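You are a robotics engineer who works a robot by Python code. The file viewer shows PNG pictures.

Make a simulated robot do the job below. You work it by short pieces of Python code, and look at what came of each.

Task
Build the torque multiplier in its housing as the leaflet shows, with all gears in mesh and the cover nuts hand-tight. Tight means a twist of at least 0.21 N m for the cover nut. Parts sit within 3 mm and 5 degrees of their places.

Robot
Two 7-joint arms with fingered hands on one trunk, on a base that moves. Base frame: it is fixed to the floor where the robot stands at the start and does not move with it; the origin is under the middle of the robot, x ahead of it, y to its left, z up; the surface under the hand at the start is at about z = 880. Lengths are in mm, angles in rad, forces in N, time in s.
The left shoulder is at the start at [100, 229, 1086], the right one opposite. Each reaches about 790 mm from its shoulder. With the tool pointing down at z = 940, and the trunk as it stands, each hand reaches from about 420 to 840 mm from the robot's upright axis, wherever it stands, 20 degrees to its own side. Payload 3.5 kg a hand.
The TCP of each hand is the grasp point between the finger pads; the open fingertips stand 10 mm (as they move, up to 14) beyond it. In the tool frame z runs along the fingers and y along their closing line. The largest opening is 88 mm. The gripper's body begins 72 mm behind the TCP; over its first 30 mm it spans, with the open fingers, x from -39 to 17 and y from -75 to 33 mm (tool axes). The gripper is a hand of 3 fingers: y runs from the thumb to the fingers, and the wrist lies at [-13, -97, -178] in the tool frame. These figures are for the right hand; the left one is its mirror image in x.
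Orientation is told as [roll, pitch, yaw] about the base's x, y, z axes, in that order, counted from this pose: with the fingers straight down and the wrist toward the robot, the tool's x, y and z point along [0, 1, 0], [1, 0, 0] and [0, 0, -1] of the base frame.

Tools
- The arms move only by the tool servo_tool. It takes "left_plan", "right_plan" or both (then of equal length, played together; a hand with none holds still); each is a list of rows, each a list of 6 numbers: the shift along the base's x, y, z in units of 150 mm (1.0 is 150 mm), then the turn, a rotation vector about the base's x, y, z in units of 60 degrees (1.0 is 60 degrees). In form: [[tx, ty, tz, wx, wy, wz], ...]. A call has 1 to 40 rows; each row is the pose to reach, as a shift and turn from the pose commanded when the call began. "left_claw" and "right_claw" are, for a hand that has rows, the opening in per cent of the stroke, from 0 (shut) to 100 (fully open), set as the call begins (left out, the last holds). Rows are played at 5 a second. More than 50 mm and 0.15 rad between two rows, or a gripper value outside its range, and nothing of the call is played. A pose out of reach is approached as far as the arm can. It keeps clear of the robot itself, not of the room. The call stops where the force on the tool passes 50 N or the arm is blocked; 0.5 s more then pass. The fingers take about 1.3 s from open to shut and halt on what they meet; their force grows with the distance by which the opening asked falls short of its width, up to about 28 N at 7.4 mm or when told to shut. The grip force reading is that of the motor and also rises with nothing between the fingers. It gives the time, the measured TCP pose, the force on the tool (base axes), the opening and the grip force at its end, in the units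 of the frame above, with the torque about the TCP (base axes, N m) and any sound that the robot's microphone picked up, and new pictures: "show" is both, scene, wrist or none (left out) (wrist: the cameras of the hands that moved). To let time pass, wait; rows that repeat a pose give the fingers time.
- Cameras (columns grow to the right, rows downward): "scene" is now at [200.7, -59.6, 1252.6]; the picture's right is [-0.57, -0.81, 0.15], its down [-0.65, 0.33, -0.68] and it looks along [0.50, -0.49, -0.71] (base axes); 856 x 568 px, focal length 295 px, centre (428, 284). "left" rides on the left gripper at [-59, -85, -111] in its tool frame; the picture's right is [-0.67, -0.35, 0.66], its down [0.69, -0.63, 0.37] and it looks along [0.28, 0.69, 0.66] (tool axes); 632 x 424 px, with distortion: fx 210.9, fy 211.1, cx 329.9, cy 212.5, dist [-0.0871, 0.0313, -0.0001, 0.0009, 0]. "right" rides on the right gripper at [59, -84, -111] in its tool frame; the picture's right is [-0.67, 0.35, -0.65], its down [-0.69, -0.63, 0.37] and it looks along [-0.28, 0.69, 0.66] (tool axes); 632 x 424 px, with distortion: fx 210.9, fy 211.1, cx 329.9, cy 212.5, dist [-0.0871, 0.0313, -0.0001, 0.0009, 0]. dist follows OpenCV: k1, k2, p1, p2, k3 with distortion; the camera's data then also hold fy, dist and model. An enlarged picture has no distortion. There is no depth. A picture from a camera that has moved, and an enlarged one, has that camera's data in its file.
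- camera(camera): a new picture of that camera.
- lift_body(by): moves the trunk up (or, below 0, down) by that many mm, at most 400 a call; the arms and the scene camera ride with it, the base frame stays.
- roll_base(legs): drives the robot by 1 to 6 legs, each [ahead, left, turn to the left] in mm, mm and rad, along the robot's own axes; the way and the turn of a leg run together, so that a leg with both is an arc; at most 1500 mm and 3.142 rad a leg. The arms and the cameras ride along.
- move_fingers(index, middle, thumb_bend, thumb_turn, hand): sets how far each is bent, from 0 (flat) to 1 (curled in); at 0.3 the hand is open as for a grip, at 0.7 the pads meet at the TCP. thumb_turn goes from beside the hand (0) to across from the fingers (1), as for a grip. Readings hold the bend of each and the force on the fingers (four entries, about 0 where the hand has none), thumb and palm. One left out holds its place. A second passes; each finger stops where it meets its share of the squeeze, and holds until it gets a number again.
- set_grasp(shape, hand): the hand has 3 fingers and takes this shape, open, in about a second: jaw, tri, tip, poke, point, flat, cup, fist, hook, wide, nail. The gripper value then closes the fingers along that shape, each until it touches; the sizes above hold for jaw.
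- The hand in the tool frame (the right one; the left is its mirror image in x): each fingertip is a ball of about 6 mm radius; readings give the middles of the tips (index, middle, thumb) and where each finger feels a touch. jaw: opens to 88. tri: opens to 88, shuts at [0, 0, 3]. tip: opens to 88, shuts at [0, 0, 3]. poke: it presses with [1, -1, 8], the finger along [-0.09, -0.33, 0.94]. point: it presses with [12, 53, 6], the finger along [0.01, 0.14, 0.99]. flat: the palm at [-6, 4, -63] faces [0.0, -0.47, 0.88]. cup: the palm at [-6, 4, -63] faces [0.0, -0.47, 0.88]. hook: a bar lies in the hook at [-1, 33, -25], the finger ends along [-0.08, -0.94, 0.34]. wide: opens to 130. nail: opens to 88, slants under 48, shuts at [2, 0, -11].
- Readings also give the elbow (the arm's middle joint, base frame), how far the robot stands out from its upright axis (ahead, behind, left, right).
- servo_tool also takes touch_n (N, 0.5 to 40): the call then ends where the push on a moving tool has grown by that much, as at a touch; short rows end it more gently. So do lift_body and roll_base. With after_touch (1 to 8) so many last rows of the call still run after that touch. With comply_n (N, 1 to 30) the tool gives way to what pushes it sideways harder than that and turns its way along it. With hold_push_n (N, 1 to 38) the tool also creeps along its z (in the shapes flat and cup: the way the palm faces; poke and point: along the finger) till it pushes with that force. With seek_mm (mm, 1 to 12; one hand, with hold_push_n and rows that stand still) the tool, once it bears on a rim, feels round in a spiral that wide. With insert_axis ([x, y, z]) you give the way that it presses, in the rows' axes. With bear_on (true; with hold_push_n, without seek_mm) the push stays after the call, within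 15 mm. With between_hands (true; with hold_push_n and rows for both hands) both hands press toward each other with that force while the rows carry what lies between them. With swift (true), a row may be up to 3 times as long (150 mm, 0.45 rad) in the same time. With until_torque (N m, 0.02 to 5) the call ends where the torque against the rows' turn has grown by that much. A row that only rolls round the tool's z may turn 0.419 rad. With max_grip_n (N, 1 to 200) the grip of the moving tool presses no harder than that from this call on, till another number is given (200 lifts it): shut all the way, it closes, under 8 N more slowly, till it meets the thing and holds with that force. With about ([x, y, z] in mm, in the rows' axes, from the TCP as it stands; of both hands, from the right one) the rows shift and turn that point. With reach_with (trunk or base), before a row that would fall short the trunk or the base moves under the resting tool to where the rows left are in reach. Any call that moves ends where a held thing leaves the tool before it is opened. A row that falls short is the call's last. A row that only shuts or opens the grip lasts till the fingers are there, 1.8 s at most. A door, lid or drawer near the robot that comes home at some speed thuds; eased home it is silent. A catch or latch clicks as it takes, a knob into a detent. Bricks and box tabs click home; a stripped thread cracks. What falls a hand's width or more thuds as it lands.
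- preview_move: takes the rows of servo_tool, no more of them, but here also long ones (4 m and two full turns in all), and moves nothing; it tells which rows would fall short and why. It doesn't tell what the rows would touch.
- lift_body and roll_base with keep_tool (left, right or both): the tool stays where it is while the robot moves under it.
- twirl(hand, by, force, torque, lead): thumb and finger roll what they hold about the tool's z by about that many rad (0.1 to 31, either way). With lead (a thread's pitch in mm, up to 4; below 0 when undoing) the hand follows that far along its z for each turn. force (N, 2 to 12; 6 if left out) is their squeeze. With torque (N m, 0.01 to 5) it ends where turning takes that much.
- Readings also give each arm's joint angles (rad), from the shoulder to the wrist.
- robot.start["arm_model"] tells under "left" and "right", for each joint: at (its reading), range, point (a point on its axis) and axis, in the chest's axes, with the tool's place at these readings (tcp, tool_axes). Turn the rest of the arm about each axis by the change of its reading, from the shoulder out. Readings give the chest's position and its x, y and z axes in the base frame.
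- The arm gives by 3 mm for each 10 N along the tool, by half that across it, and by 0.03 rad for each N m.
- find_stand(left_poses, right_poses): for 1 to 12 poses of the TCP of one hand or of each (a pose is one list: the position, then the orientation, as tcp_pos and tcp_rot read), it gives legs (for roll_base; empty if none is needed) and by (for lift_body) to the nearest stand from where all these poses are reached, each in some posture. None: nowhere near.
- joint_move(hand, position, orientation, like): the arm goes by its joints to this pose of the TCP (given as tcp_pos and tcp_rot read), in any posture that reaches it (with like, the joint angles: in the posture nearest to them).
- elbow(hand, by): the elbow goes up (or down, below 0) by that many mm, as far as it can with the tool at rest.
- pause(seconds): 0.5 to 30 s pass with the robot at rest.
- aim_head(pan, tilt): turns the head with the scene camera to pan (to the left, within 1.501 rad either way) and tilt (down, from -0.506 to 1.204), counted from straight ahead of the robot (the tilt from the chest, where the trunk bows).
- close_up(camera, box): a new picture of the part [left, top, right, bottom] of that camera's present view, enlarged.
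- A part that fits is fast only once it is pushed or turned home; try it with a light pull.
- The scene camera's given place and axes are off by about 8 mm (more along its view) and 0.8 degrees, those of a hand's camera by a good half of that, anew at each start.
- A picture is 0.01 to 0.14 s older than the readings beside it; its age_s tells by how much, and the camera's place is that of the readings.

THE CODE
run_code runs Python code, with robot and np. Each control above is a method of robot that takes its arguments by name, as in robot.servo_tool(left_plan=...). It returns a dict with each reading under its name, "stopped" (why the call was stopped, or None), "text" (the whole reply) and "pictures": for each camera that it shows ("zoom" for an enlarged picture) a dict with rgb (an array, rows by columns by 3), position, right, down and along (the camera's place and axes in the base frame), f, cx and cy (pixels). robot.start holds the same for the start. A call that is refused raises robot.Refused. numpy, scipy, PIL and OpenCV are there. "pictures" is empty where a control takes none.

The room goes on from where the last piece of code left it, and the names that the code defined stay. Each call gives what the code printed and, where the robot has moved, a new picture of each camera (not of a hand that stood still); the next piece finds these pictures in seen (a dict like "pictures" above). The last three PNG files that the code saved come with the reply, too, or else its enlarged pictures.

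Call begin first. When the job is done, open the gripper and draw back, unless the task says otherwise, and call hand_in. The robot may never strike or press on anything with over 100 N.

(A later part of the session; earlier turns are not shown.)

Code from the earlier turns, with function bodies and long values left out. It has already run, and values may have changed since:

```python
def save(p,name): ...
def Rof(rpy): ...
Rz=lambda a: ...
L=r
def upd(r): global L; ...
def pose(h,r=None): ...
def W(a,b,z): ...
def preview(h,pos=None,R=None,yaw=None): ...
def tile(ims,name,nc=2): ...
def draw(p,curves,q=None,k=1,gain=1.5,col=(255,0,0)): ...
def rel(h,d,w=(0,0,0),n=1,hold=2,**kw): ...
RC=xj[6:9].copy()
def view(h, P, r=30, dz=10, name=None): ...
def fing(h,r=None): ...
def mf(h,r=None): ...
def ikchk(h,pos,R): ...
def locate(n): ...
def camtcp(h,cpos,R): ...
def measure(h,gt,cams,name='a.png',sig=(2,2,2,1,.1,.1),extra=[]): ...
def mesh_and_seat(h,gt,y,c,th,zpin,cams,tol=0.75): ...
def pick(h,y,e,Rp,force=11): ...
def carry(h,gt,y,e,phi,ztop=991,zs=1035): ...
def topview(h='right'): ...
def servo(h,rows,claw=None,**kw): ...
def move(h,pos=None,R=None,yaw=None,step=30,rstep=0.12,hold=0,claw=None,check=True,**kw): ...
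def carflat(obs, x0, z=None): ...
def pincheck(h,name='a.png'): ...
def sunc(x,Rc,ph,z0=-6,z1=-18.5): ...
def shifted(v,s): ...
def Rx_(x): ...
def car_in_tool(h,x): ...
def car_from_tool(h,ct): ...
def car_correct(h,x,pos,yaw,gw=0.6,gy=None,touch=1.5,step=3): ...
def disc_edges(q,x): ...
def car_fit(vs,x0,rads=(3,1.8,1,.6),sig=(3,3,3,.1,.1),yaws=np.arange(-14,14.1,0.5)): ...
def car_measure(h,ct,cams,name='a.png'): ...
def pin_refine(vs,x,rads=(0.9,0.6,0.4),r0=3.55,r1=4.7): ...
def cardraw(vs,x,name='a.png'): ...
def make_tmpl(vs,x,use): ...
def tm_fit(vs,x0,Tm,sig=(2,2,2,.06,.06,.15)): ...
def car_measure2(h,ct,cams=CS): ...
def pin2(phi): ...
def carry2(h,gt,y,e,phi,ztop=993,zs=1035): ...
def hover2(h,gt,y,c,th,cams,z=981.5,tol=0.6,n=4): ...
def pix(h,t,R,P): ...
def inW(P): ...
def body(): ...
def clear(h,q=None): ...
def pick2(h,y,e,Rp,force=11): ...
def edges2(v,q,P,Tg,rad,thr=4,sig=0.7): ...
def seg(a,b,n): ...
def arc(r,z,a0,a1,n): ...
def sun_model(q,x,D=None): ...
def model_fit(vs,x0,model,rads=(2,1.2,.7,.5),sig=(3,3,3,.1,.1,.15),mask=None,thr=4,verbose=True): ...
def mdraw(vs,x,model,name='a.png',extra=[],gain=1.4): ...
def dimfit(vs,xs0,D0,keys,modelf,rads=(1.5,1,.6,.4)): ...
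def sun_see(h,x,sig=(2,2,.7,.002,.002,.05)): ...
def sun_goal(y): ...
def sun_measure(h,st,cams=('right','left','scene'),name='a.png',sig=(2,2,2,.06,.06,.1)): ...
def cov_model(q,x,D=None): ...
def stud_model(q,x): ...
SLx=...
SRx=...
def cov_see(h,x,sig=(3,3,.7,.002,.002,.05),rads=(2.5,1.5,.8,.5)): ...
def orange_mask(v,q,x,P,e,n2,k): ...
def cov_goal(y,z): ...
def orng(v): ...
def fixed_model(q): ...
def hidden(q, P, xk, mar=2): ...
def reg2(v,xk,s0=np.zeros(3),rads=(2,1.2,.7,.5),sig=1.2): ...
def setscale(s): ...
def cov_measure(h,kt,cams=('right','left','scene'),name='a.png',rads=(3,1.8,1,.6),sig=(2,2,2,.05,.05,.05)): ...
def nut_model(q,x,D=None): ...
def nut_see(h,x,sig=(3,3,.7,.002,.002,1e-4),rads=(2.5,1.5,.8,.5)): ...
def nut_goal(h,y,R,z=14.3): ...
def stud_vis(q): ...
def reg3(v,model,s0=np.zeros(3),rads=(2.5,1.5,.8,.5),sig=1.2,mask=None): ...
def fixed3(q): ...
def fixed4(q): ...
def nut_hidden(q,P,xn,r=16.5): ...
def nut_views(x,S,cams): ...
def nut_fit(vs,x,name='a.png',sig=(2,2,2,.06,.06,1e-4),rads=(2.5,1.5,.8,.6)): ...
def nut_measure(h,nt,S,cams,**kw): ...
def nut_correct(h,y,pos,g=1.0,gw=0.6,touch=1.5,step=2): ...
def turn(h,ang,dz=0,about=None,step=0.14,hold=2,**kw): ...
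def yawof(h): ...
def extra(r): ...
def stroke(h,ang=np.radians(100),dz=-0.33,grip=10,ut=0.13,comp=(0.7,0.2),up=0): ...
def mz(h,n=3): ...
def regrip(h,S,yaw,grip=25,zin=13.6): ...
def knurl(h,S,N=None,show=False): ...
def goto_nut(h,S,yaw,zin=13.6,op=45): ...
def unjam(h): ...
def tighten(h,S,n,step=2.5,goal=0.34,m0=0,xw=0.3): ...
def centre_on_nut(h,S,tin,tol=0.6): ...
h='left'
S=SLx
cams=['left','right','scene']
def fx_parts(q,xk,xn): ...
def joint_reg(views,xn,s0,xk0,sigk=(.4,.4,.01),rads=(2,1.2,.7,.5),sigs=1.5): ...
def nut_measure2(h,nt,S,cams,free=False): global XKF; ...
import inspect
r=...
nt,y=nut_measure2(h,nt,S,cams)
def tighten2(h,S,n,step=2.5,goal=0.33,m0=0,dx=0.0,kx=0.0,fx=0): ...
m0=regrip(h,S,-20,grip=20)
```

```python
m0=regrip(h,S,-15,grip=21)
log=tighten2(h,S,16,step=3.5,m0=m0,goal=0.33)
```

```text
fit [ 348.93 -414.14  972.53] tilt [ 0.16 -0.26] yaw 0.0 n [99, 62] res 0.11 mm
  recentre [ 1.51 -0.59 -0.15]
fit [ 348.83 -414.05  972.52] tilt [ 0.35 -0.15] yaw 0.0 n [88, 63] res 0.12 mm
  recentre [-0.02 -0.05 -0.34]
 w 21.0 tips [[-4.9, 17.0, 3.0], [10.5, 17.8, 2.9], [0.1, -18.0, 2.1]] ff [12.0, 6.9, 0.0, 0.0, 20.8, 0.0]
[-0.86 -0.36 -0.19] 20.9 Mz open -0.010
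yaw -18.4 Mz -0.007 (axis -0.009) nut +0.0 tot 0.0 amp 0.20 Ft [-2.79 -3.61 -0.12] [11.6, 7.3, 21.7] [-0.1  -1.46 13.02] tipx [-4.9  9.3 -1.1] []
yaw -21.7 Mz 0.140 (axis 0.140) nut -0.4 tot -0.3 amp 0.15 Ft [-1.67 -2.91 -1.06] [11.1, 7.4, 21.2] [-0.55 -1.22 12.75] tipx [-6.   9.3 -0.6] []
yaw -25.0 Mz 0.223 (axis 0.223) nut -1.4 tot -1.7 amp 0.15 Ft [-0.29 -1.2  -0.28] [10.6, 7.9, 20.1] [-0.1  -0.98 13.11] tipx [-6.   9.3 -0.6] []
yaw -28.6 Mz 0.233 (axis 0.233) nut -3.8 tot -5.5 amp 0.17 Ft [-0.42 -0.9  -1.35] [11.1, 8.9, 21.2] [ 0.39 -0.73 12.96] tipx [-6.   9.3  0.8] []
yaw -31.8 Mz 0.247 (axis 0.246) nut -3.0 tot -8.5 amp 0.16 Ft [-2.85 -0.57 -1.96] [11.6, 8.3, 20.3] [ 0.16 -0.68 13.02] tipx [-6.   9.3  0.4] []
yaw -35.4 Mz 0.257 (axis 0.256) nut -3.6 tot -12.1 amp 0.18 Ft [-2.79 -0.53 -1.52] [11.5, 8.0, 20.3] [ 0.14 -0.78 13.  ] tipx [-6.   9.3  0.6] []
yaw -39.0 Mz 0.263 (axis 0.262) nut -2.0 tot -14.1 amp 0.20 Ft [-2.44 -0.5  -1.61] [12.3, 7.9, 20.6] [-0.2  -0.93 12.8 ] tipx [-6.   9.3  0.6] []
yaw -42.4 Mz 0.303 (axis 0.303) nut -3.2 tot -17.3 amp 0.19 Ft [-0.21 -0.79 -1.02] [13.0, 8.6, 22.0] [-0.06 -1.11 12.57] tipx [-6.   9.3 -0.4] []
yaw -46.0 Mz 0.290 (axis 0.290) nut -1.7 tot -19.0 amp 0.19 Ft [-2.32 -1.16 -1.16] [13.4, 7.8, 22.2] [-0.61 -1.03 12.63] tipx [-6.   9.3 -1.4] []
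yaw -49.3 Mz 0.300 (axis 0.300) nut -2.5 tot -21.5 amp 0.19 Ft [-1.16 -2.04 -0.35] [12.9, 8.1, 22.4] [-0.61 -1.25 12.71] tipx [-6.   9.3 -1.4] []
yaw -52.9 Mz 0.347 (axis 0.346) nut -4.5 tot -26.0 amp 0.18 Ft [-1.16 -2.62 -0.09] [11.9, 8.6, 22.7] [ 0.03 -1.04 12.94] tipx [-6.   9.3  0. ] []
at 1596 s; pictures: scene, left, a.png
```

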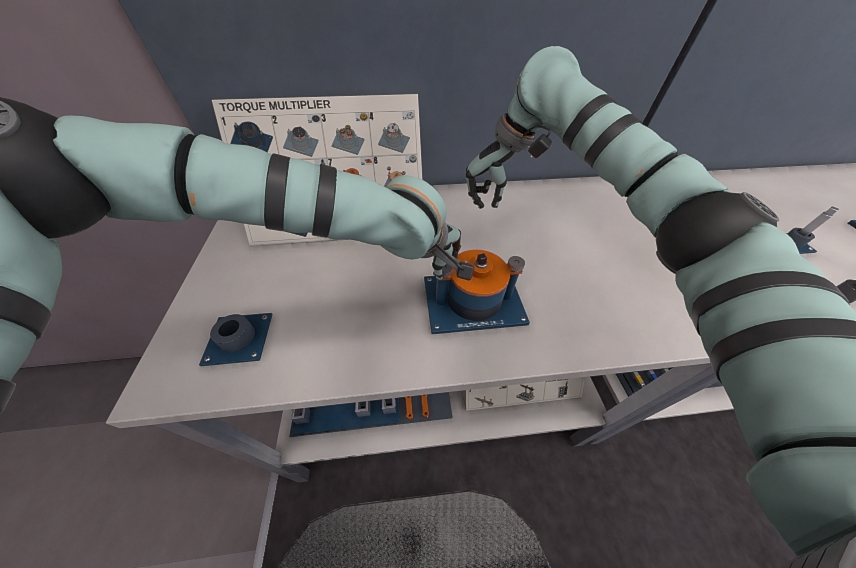

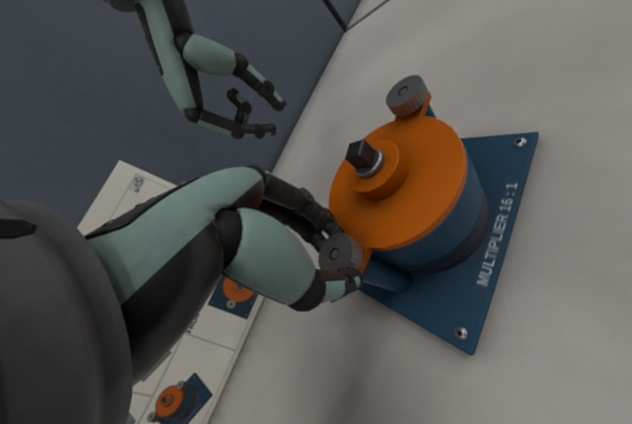

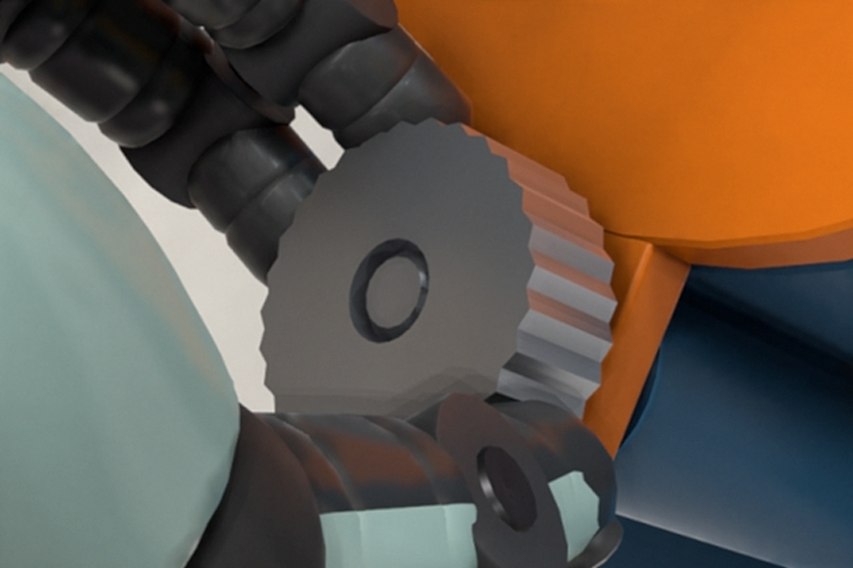

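```python
print('held',mz(h,4))
ph_a=knurl(h,S,28)[0]
r=rel(h,(0,0,0),(0,0,np.radians(7)),n=2,hold=2); print('unwound',mz(h,2),knurl(h,S,28)[0]-ph_a)
m0=regrip(h,S,-22,grip=21)
ph_0=knurl(h,S,28)[0]
log=tighten2(h,S,8,step=2.0,m0=m0,goal=0.26)
r=rel(h,(0,0,0),(0,0,np.radians(6)),n=2,hold=2); print('unwound',mz(h,2),'net nut turn',knurl(h,S,28)[0]-ph_0)
```

```text
held 0.335
unwound 0.15500000000000003 0.5601623010705099
fit [ 348.82 -414.24  972.53] tilt [-0.11 -0.45] yaw -0.0 n [96, 36] res 0.12 mm
  recentre [ 0.08 -0.35  0.95]
fit [ 348.67 -414.22  972.63] tilt [-0.02 -0.27] yaw 0.0 n [93, 40] res 0.10 mm
  recentre [-0.93 -1.21 -0.37]
 w 23.3 tips [[-6.2, 17.0, 3.1], [9.5, 16.6, 3.3], [0.6, -17.8, 1.6]] ff [6.9, 4.1, 0.0, 0.0, 13.0, 0.1]
[-0.36  0.24  0.12] 14.9 Mz open 0.017
yaw -24.4 Mz 0.013 (axis 0.012) nut -0.0 tot -0.0 amp 0.15 Ft [ 0.03 -1.39  0.13] [6.9, 4.2, 13.0] [ 0.93 -0.67 12.44] tipx [-6.2  9.5  0.6] []
yaw -26.2 Mz 0.027 (axis 0.022) nut +0.7 tot 0.7 amp 0.15 Ft [ 1.64 -2.91 -0.08] [11.2, 7.9, 20.7] [ 1.51 -0.38 12.96] tipx [-4.8  8.8 -0.4] []
yaw -28.3 Mz 0.100 (axis 0.097) nut -0.3 tot 0.3 amp 0.15 Ft [ 1.71 -2.12  0.22] [11.5, 9.0, 20.9] [ 1.21 -0.56 12.69] tipx [-3.6  8.8 -0.4] []
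yaw -30.3 Mz 0.187 (axis 0.183) nut -0.0 tot 0.3 amp 0.13 Ft [ 1.77 -2.38  0.02] [11.5, 9.6, 21.6] [ 1.33 -0.4  12.85] tipx [-3.6  8.8 -0.4] []
yaw -32.0 Mz 0.263 (axis 0.261) nut +0.2 tot 0.5 amp 0.15 Ft [ 2.13 -1.26 -0.17] [10.8, 10.0, 20.6] [ 1.46 -0.51 12.79] tipx [-3.6  8.8 -0.3] []
unwound 0.2 net nut turn -0.6451575507864593
at 1622 s; pictures: scene, left, a.png
```

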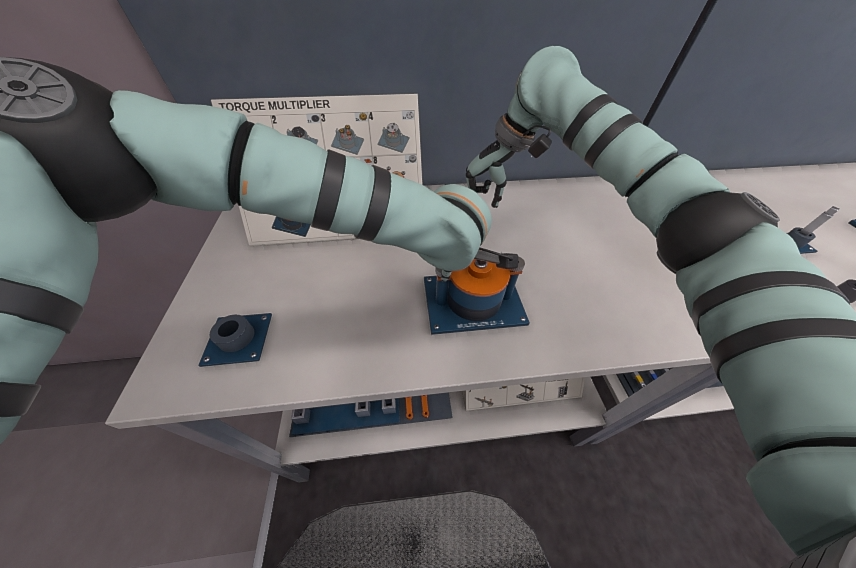

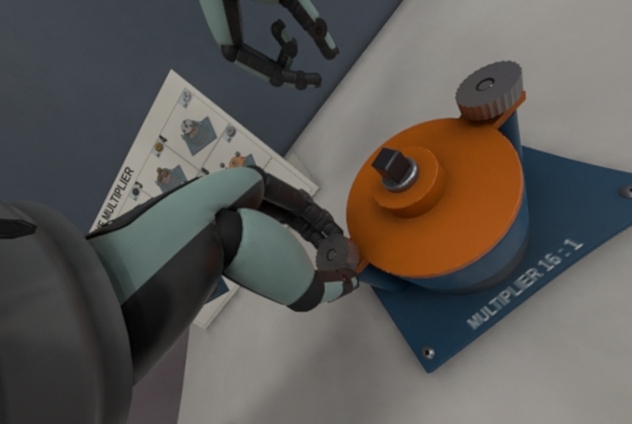

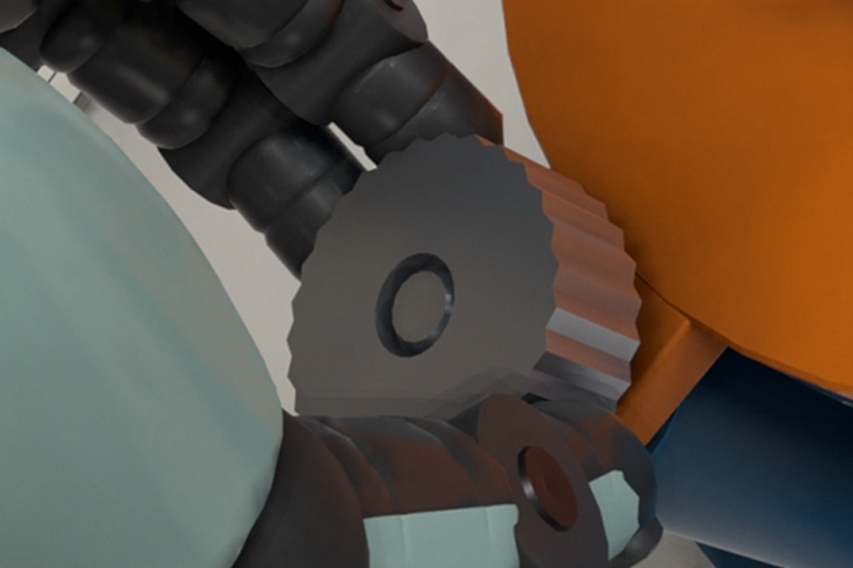

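```python
r=rel(h,(0,0,0),(0,0,np.radians(3)),n=1,hold=2); print(mz(h,2))
r=servo(h,[[0]*6]*6,claw=45); fing(h)
r=rel(h,(0,0,50),n=5,hold=1); print(pose(h)[0],mf(h))
body()
```

```text
0.07500000000000001
 w 39.4 tips [[-5.2, 25.7, 2.5], [10.4, 24.8, 3.0], [1.4, -26.7, 2.6]] ff [0.1, 0.0, 0.0, 0.0, 0.0, 0.0]
[ 347.4 -415.7 1035.6] [-0.3 -0.7  0.3]
['trunk travel left (down, up): [-241.0, 214.0]', 'robot x, y, heading: [-84.4, -147.4, -0.375]', 'stands out: [666.0, 254.0, 297.0, 417.0]', 'chest position: [-74.6, -154.5, 1164.3]', 'chest axes: [[0.9231, -0.3636, -0.1255], [0.3666, 0.9304, 0.0011], [0.1164, -0.047, 0.9921]]']
left [2.126, 0.421, -1.696, 1.621, 1.703, -1.436, 2.135] [array([  76.,  236., 1187.]), array([ 351.,  195., 1306.]), array([ 399.,  -72., 1212.])] tcp [ 505.  -88. 1036.]
right [1.471, 0.74, -0.84, 0.998, 2.124, -1.855, -0.049] [array([  74., -231., 1175.]), array([ 357., -339., 1164.]), array([ 615., -232., 1231.])] tcp [ 624. -185. 1030.]
at 1628 s; pictures: scene, left
```

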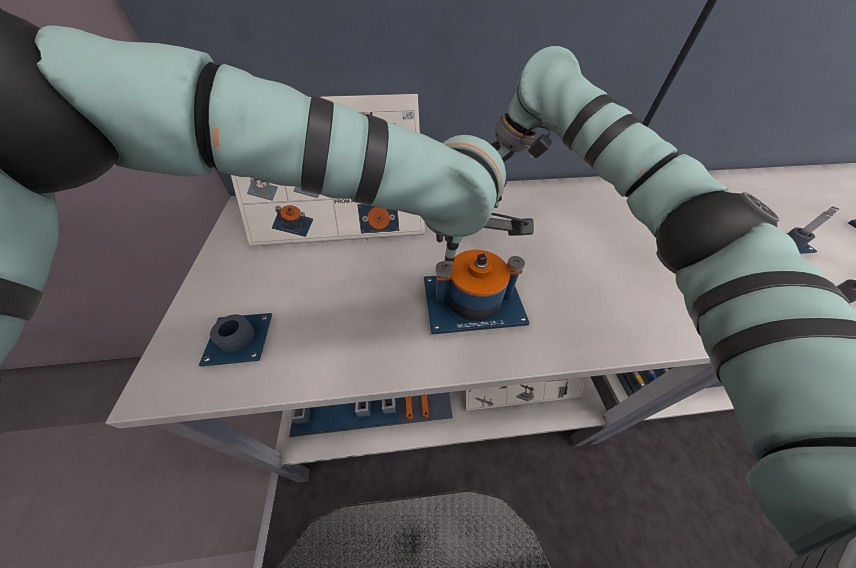

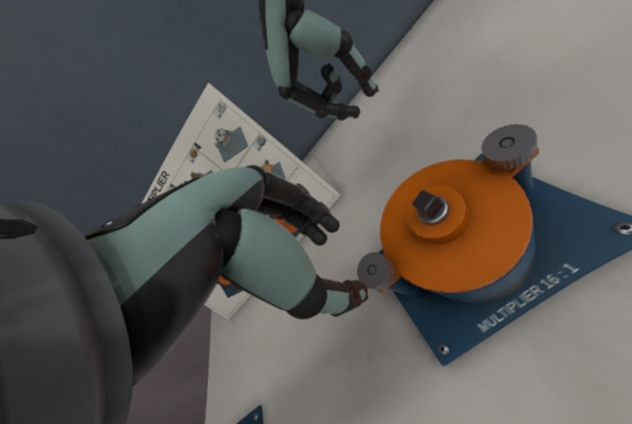

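```python
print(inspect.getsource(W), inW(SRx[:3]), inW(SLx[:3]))
for t,yw in [(W(560,-420,1110),20),(W(540,-440,1110),0),(W(560,-450,1120),20)]:
    print(t,yw,preview('right',t,yaw=np.radians(yw))[:300])
for yw in (-30,-50,-70,-90):
    print(yw); ikchk('left',np.r_[SRx[:2],986],Rz(np.radians(yw))@Rof([0,np.radians(-2),0]))
```

```text
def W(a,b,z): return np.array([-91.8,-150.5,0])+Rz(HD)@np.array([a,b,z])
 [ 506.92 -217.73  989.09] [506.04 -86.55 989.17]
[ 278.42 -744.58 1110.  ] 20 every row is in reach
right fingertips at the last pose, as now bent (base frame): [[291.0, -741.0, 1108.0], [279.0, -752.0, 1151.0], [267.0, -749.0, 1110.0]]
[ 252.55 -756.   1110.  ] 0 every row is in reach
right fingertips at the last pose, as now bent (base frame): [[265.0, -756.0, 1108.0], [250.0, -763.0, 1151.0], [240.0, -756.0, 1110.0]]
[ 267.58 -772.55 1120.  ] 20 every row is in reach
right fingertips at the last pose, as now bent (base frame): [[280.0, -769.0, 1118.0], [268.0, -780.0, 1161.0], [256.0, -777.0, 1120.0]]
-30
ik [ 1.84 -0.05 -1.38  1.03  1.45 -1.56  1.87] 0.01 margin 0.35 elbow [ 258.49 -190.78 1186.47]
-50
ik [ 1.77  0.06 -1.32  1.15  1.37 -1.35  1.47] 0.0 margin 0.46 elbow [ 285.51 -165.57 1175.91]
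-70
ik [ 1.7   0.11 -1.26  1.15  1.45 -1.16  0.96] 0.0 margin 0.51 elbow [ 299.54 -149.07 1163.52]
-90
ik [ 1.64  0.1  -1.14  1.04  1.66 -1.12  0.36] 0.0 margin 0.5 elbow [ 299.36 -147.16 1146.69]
at 1628 s; pictures: scene
```

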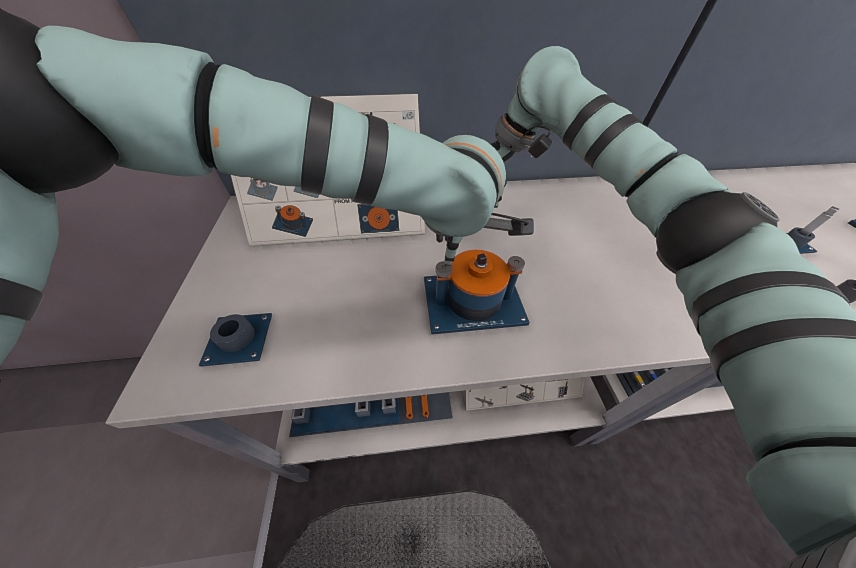

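```python
p,R=pose('right')
r=move('right',p+[0,-15,50],R,step=20,hold=1)
r=move('right',W(560,-440,1120),yaw=np.radians(15),step=25,hold=2); print(pose('right')[0],mf('right'))
S=SRx; regrip.z=972.5
Rn=Rz(np.radians(-35))@Rof([0,np.radians(-2),0])
r=move('left',np.r_[pose('left')[0][:2],1050],pose('left')[1],step=10,hold=0)
r=move('left',np.r_[S[:2],1050],Rn,step=15,hold=2); print(pose('left')[0],mf('left')); clear('left')
```

```text
[ 271.6 -763.4 1121.7] [0.19 0.35 0.37]
[ 301.2 -537.1 1050.4] [ 0.13 -0.03  0.26]
 arm axis to work 239 mm, lowest z 1186 elbow [ 334.   99. 1265.] wrist [ 407. -176. 1226.]
at 1635 s; pictures: scene, right, left
```

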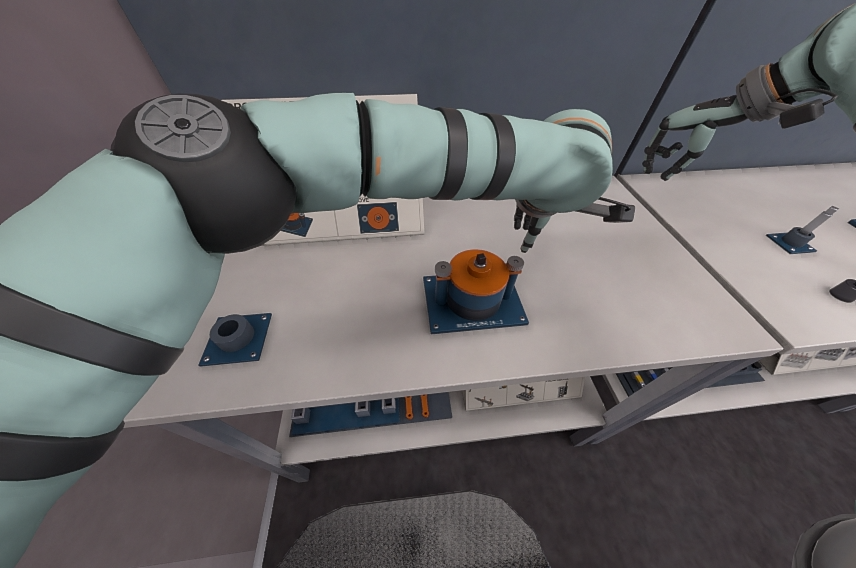

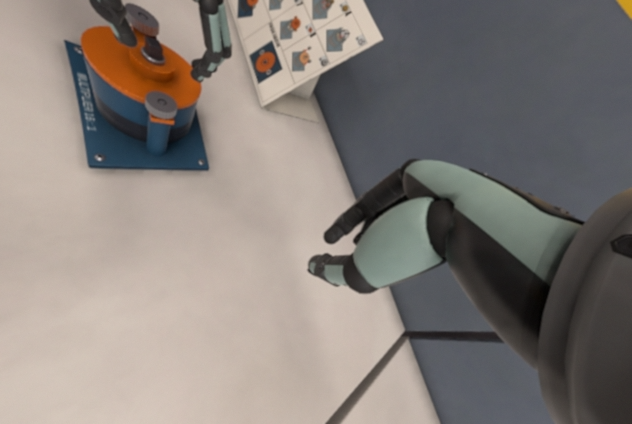

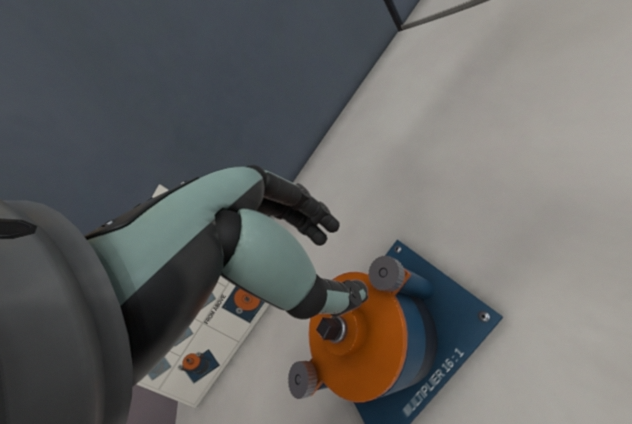

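```python
h='left'
goto_nut(h,S,-35)
m0=regrip(h,S,-35,grip=21)
r=servo(h,[[0]*6]*4,claw=0,max_grip_n=21); fing(h)
ph_0=knurl(h,S,28)[0]
log=tighten2(h,S,14,step=2.2,m0=m0,goal=0.32)
```

```text
fit [ 301.46 -536.64  973.42] tilt [-0.24 -0.14] yaw 0.0 n [88, 69] res 0.11 mm
  recentre [-2.18  0.41  2.07]
fit [ 301.34 -536.54  973.52] tilt [-0.1   0.04] yaw 0.0 n [89, 70] res 0.10 mm
  recentre [-0.57  0.05  0.65]
 w 20.0 tips [[-4.7, 16.7, 3.0], [10.6, 17.6, 3.3], [0.0, -18.2, 2.4]] ff [12.7, 7.2, 0.0, 0.1, 20.4, 0.0]
[-0.88 -0.75  0.06] 21.3 Mz open -0.003
 w 20.0 tips [[-4.7, 16.7, 3.0], [10.6, 17.6, 3.3], [0.0, -18.2, 2.4]] ff [12.7, 7.2, 0.0, 0.0, 20.2, 0.0]
yaw -37.1 Mz 0.040 (axis 0.035) nut +0.1 tot 0.1 amp 0.18 Ft [-0.52 -1.93 -0.03] [12.0, 7.7, 21.1] [ 2.48 -0.95 14.1 ] tipx [-4.7 10.6  0.1] []
yaw -39.2 Mz 0.090 (axis 0.087) nut +0.1 tot 0.2 amp 0.19 Ft [-1.75 -1.15 -0.1 ] [12.6, 6.9, 21.3] [ 1.48 -1.42 13.59] tipx [-5.7 10.3 -0.9] []
yaw -41.5 Mz 0.167 (axis 0.168) nut -0.4 tot -0.3 amp 0.20 Ft [ 1.12  0.53 -0.5 ] [12.5, 9.8, 21.3] [ 1.48 -1.22 13.61] tipx [-5.7 10.3 -1.8] []
yaw -43.4 Mz 0.280 (axis 0.282) nut -0.3 tot -0.6 amp 0.23 Ft [ 1.56  1.17 -0.12] [12.8, 10.9, 21.6] [ 1.4  -0.88 14.05] tipx [-5.7  9.  -2.3] []
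yaw -45.8 Mz 0.167 (axis 0.166) nut +0.1 tot -0.5 amp 0.22 Ft [-4.62  0.62  0.09] [11.3, 9.9, 21.4] [ 2.92 -0.99 13.58] tipx [-6.2  9.  -1.2] []
yaw -48.1 Mz 0.200 (axis 0.196) nut -0.2 tot -0.7 amp 0.18 Ft [-4.31  0.26 -0.15] [11.6, 9.1, 21.5] [ 2.44 -1.63 13.25] tipx [-6.2  9.  -1. ] []
yaw -50.1 Mz 0.233 (axis 0.234) nut -0.1 tot -0.8 amp 0.20 Ft [-4.44  1.32  0.15] [11.6, 8.7, 21.4] [ 2.69 -1.04 14.02] tipx [-6.2  9.  -1.4] []
yaw -52.4 Mz 0.167 (axis 0.173) nut +0.4 tot -0.4 amp 0.18 Ft [-5.94  2.79 -0.06] [12.0, 10.7, 22.0] [ 3.22 -0.91 13.89] tipx [-4.1  9.6 -2.4] []
yaw -54.6 Mz 0.307 (axis 0.296) nut -0.1 tot -0.6 amp 0.19 Ft [-6.03 -1.49  0.04] [10.5, 9.8, 24.7] [ 3.3  -1.47 13.72] tipx [-4.1  9.6 -2.4] []
yaw -56.5 Mz 0.347 (axis 0.343) nut -0.3 tot -0.8 amp 0.22 Ft [-7.15  0.34 -0.39] [11.4, 10.1, 24.2] [ 3.28 -1.03 13.98] tipx [-4.1  9.6 -2.4] []
at 1671 s; pictures: scene, left, a.png
```

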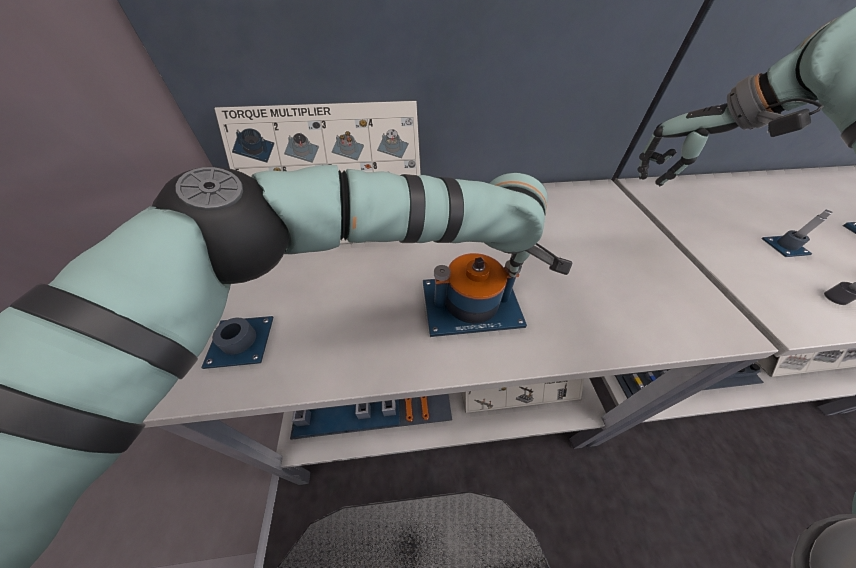

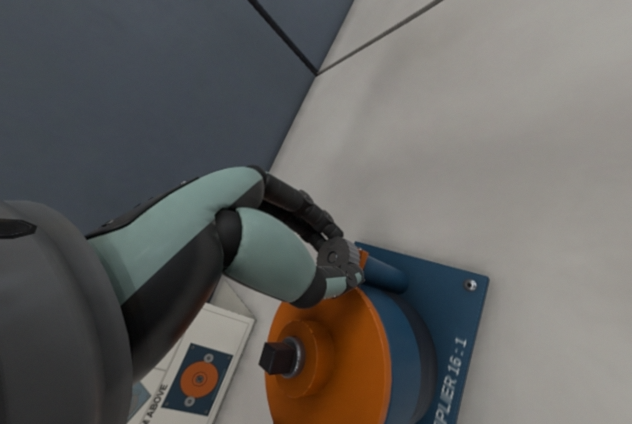

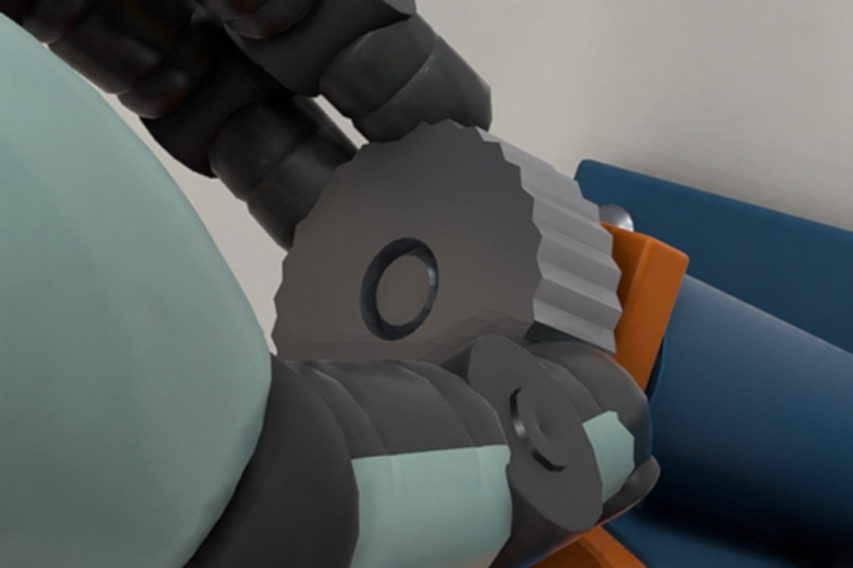

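```python
R=pose(h)[1]
r=rel(h,(R@[1.5,0,0])*[1,1,0],(0,0,np.radians(6)),n=2,hold=2); print(mz(h,2),mf(h))
r=servo(h,[[0]*6]*6,claw=45); fing(h); print(mf(h))
assert max(r[h+'_finger forces'])<1.5
r=rel(h,(0,0,60),n=6,hold=1); print(pose(h)[0],mf(h))
```

```text
0.15000000000000002 [-8.99 -9.33  0.01]
 w 40.2 tips [[-4.5, 25.6, 3.0], [9.2, 25.7, 3.1], [-0.3, -26.4, 2.0]] ff [0.0, 0.1, 0.1, 0.0, 0.0, 0.0]
[-0.89 -0.84 -0.09]
[ 301.3 -537.7 1049.7] [-0.6 -0.2 -0.6]
at 1678 s; pictures: scene, left
```

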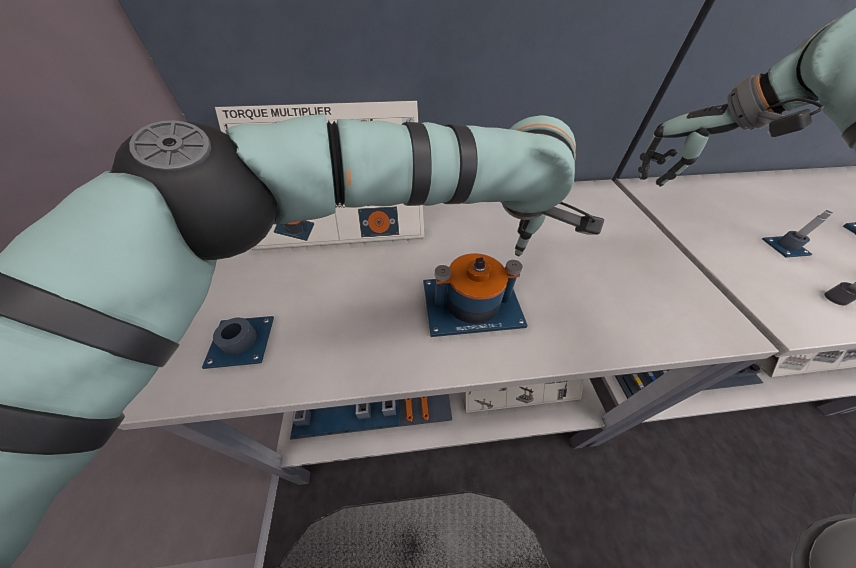

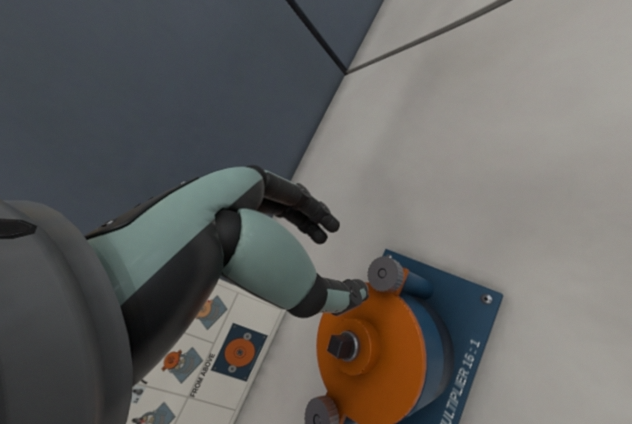

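```python
p,R=pose('left')
r=move('left',p+[0,0,35],R,step=15,hold=0)
Rn=Rz(np.radians(-75))@Rof([0,0,0])
print(preview('left',W(420,40,1085),Rn)[:200])
r=move('left',W(420,40,1085),Rn,step=25,hold=1)
print(preview('left',W(400,30,960),Rn)[:200])
r=move('left',W(400,30,960),Rn,step=15,hold=3,touch_n=4); print(pose('left')[0],mf('left'))
vs=[view('left',np.r_[SLx[:2],978],26,14),view('left',np.r_[SRx[:2],978],26,14),view('left',np.r_[RC,950],80,60),view('scene',np.r_[RC,950],80,60)]
tile([np.clip(v['rgb']*1.4,0,255).astype(np.uint8) for v in vs],'a.png')
```

```text
every row is in reach
left fingertips at the last pose, as now bent (base frame): [[318.0, -292.0, 1080.0], [331.0, -289.0, 1080.0], [309.0, -241.0, 1081.0]]
every row is in reach
left fingertips at the last pose, as now bent (base frame): [[297.0, -294.0, 957.0], [310.0, -290.0, 957.0], [288.0, -242.0, 958.0]]
[ 294.3 -267.1  960.6] [-0.06  0.01  0.24]
at 1689 s; pictures: scene, left, a.png
```

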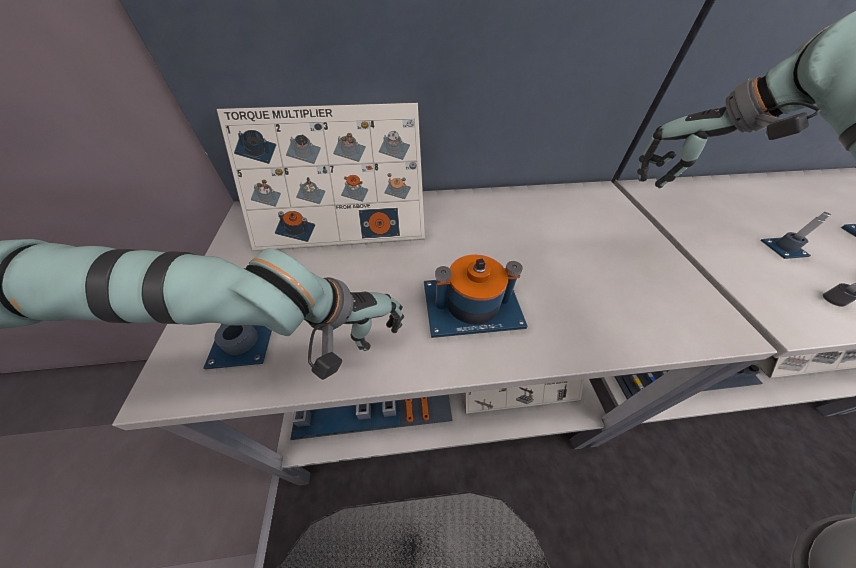

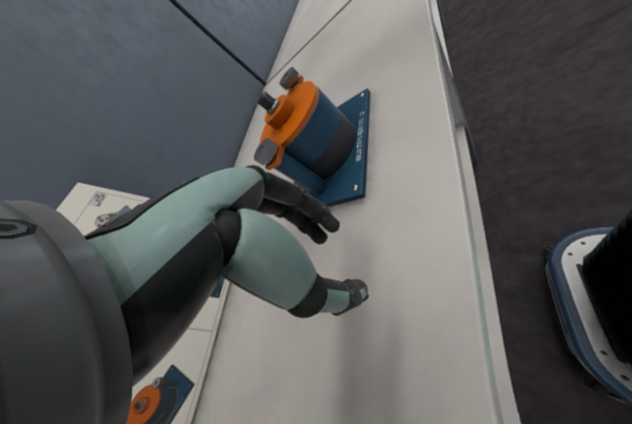

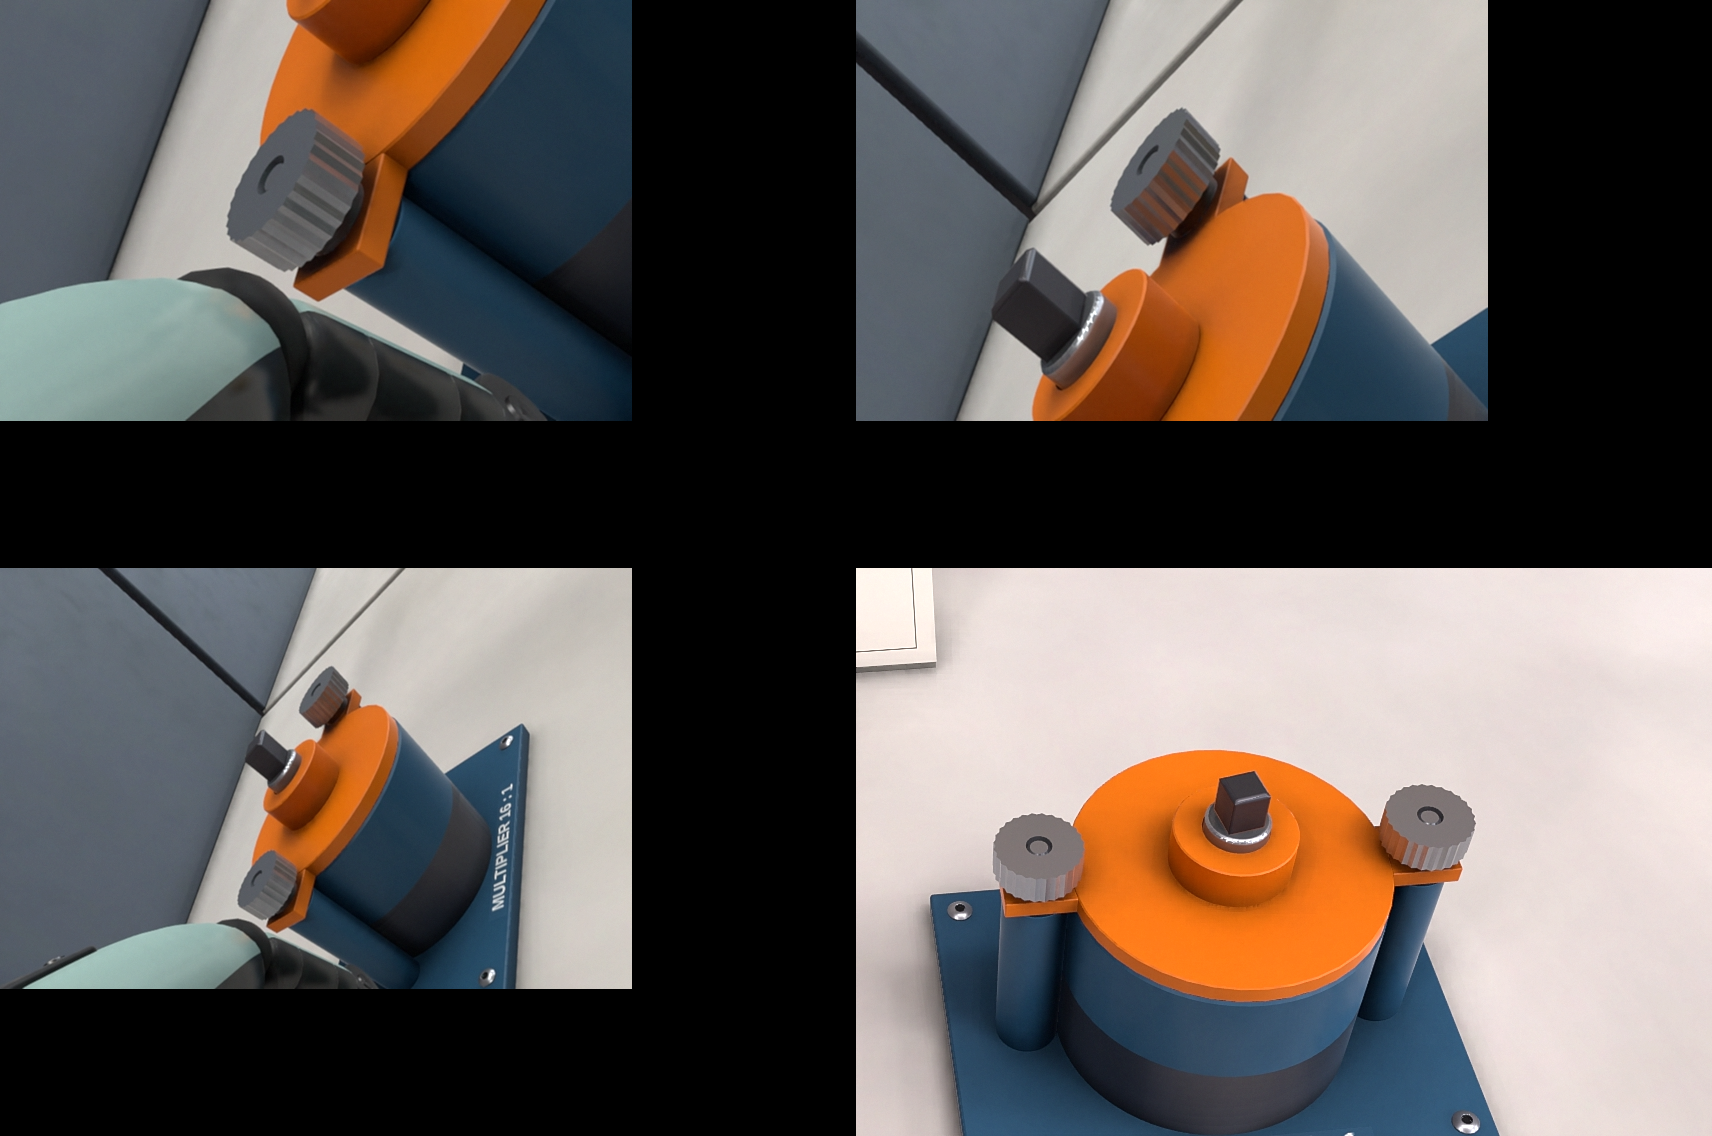

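```python
p,R=pose('left')
r=move('left',p+[0,0,130],R,step=25,hold=0)
t=W(430,200,1120); print(preview('left',t,yaw=np.radians(-45))[:120])
r=move('left',t,yaw=np.radians(-45),step=25,hold=6,claw=100)
r=upd(robot.set_grasp(shape='jaw',hand='right'))
r=servo('right',[[0]*6]*6,claw=100)
print(pose('left')[0],pose('right')[0],L['left_gripper_width'],L['right_gripper_width'],mf('left'),mf('right'))
r=upd(robot.pause(seconds=2))
z1=robot.close_up(camera='scene',box=[205,95,445,255])['pictures']['zoom']
z2=view('scene',np.r_[RC,950],85,65)
tile([z1,z2],'a.png')
```

```text
every row is in reach
left fingertips at the last pose, as now bent (base frame): [[395.0, -143.0, 1116.0], [405.0, -133
[ 381.  -119.3 1116.3] [ 271.  -762.9 1120.6] 83.5 86.6 [ 0.1   0.26 -0.08] [ 0.07 -0.08 -0.04]
at 1698 s; pictures: scene, right, left, a.png
```

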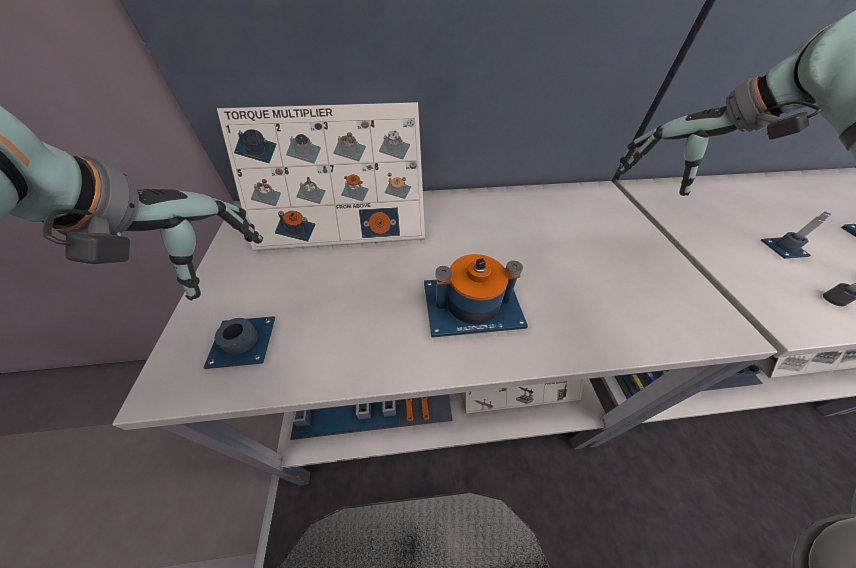

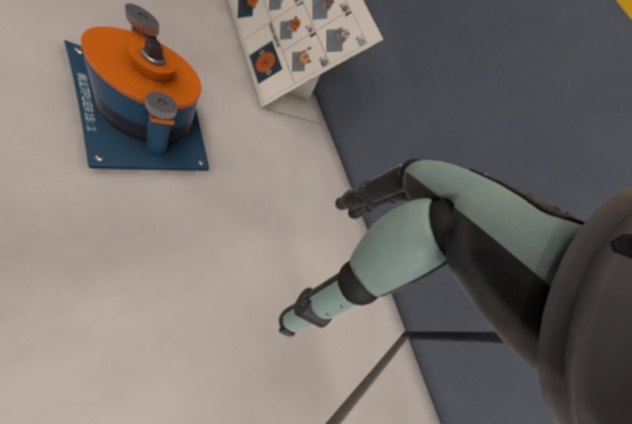

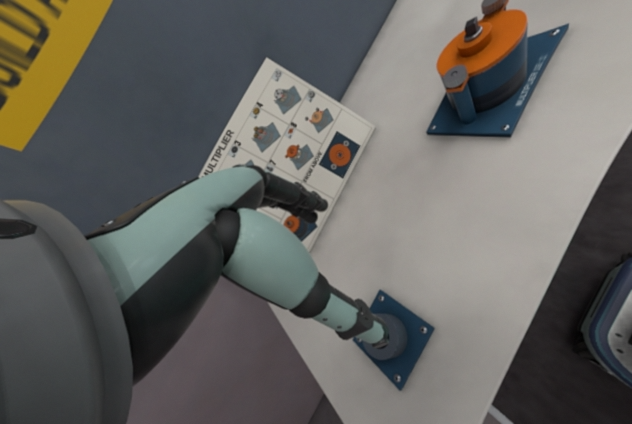

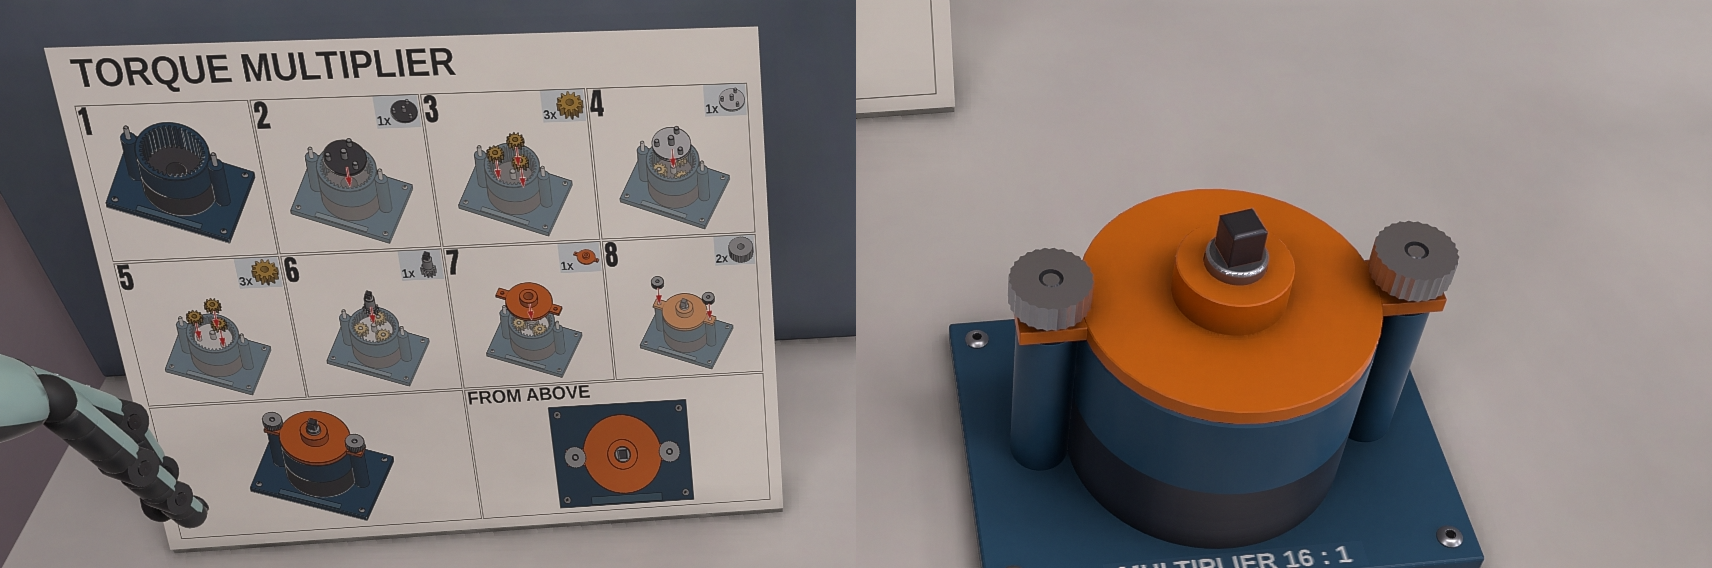

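Request:
hand_in()

```text
Handed in.
```

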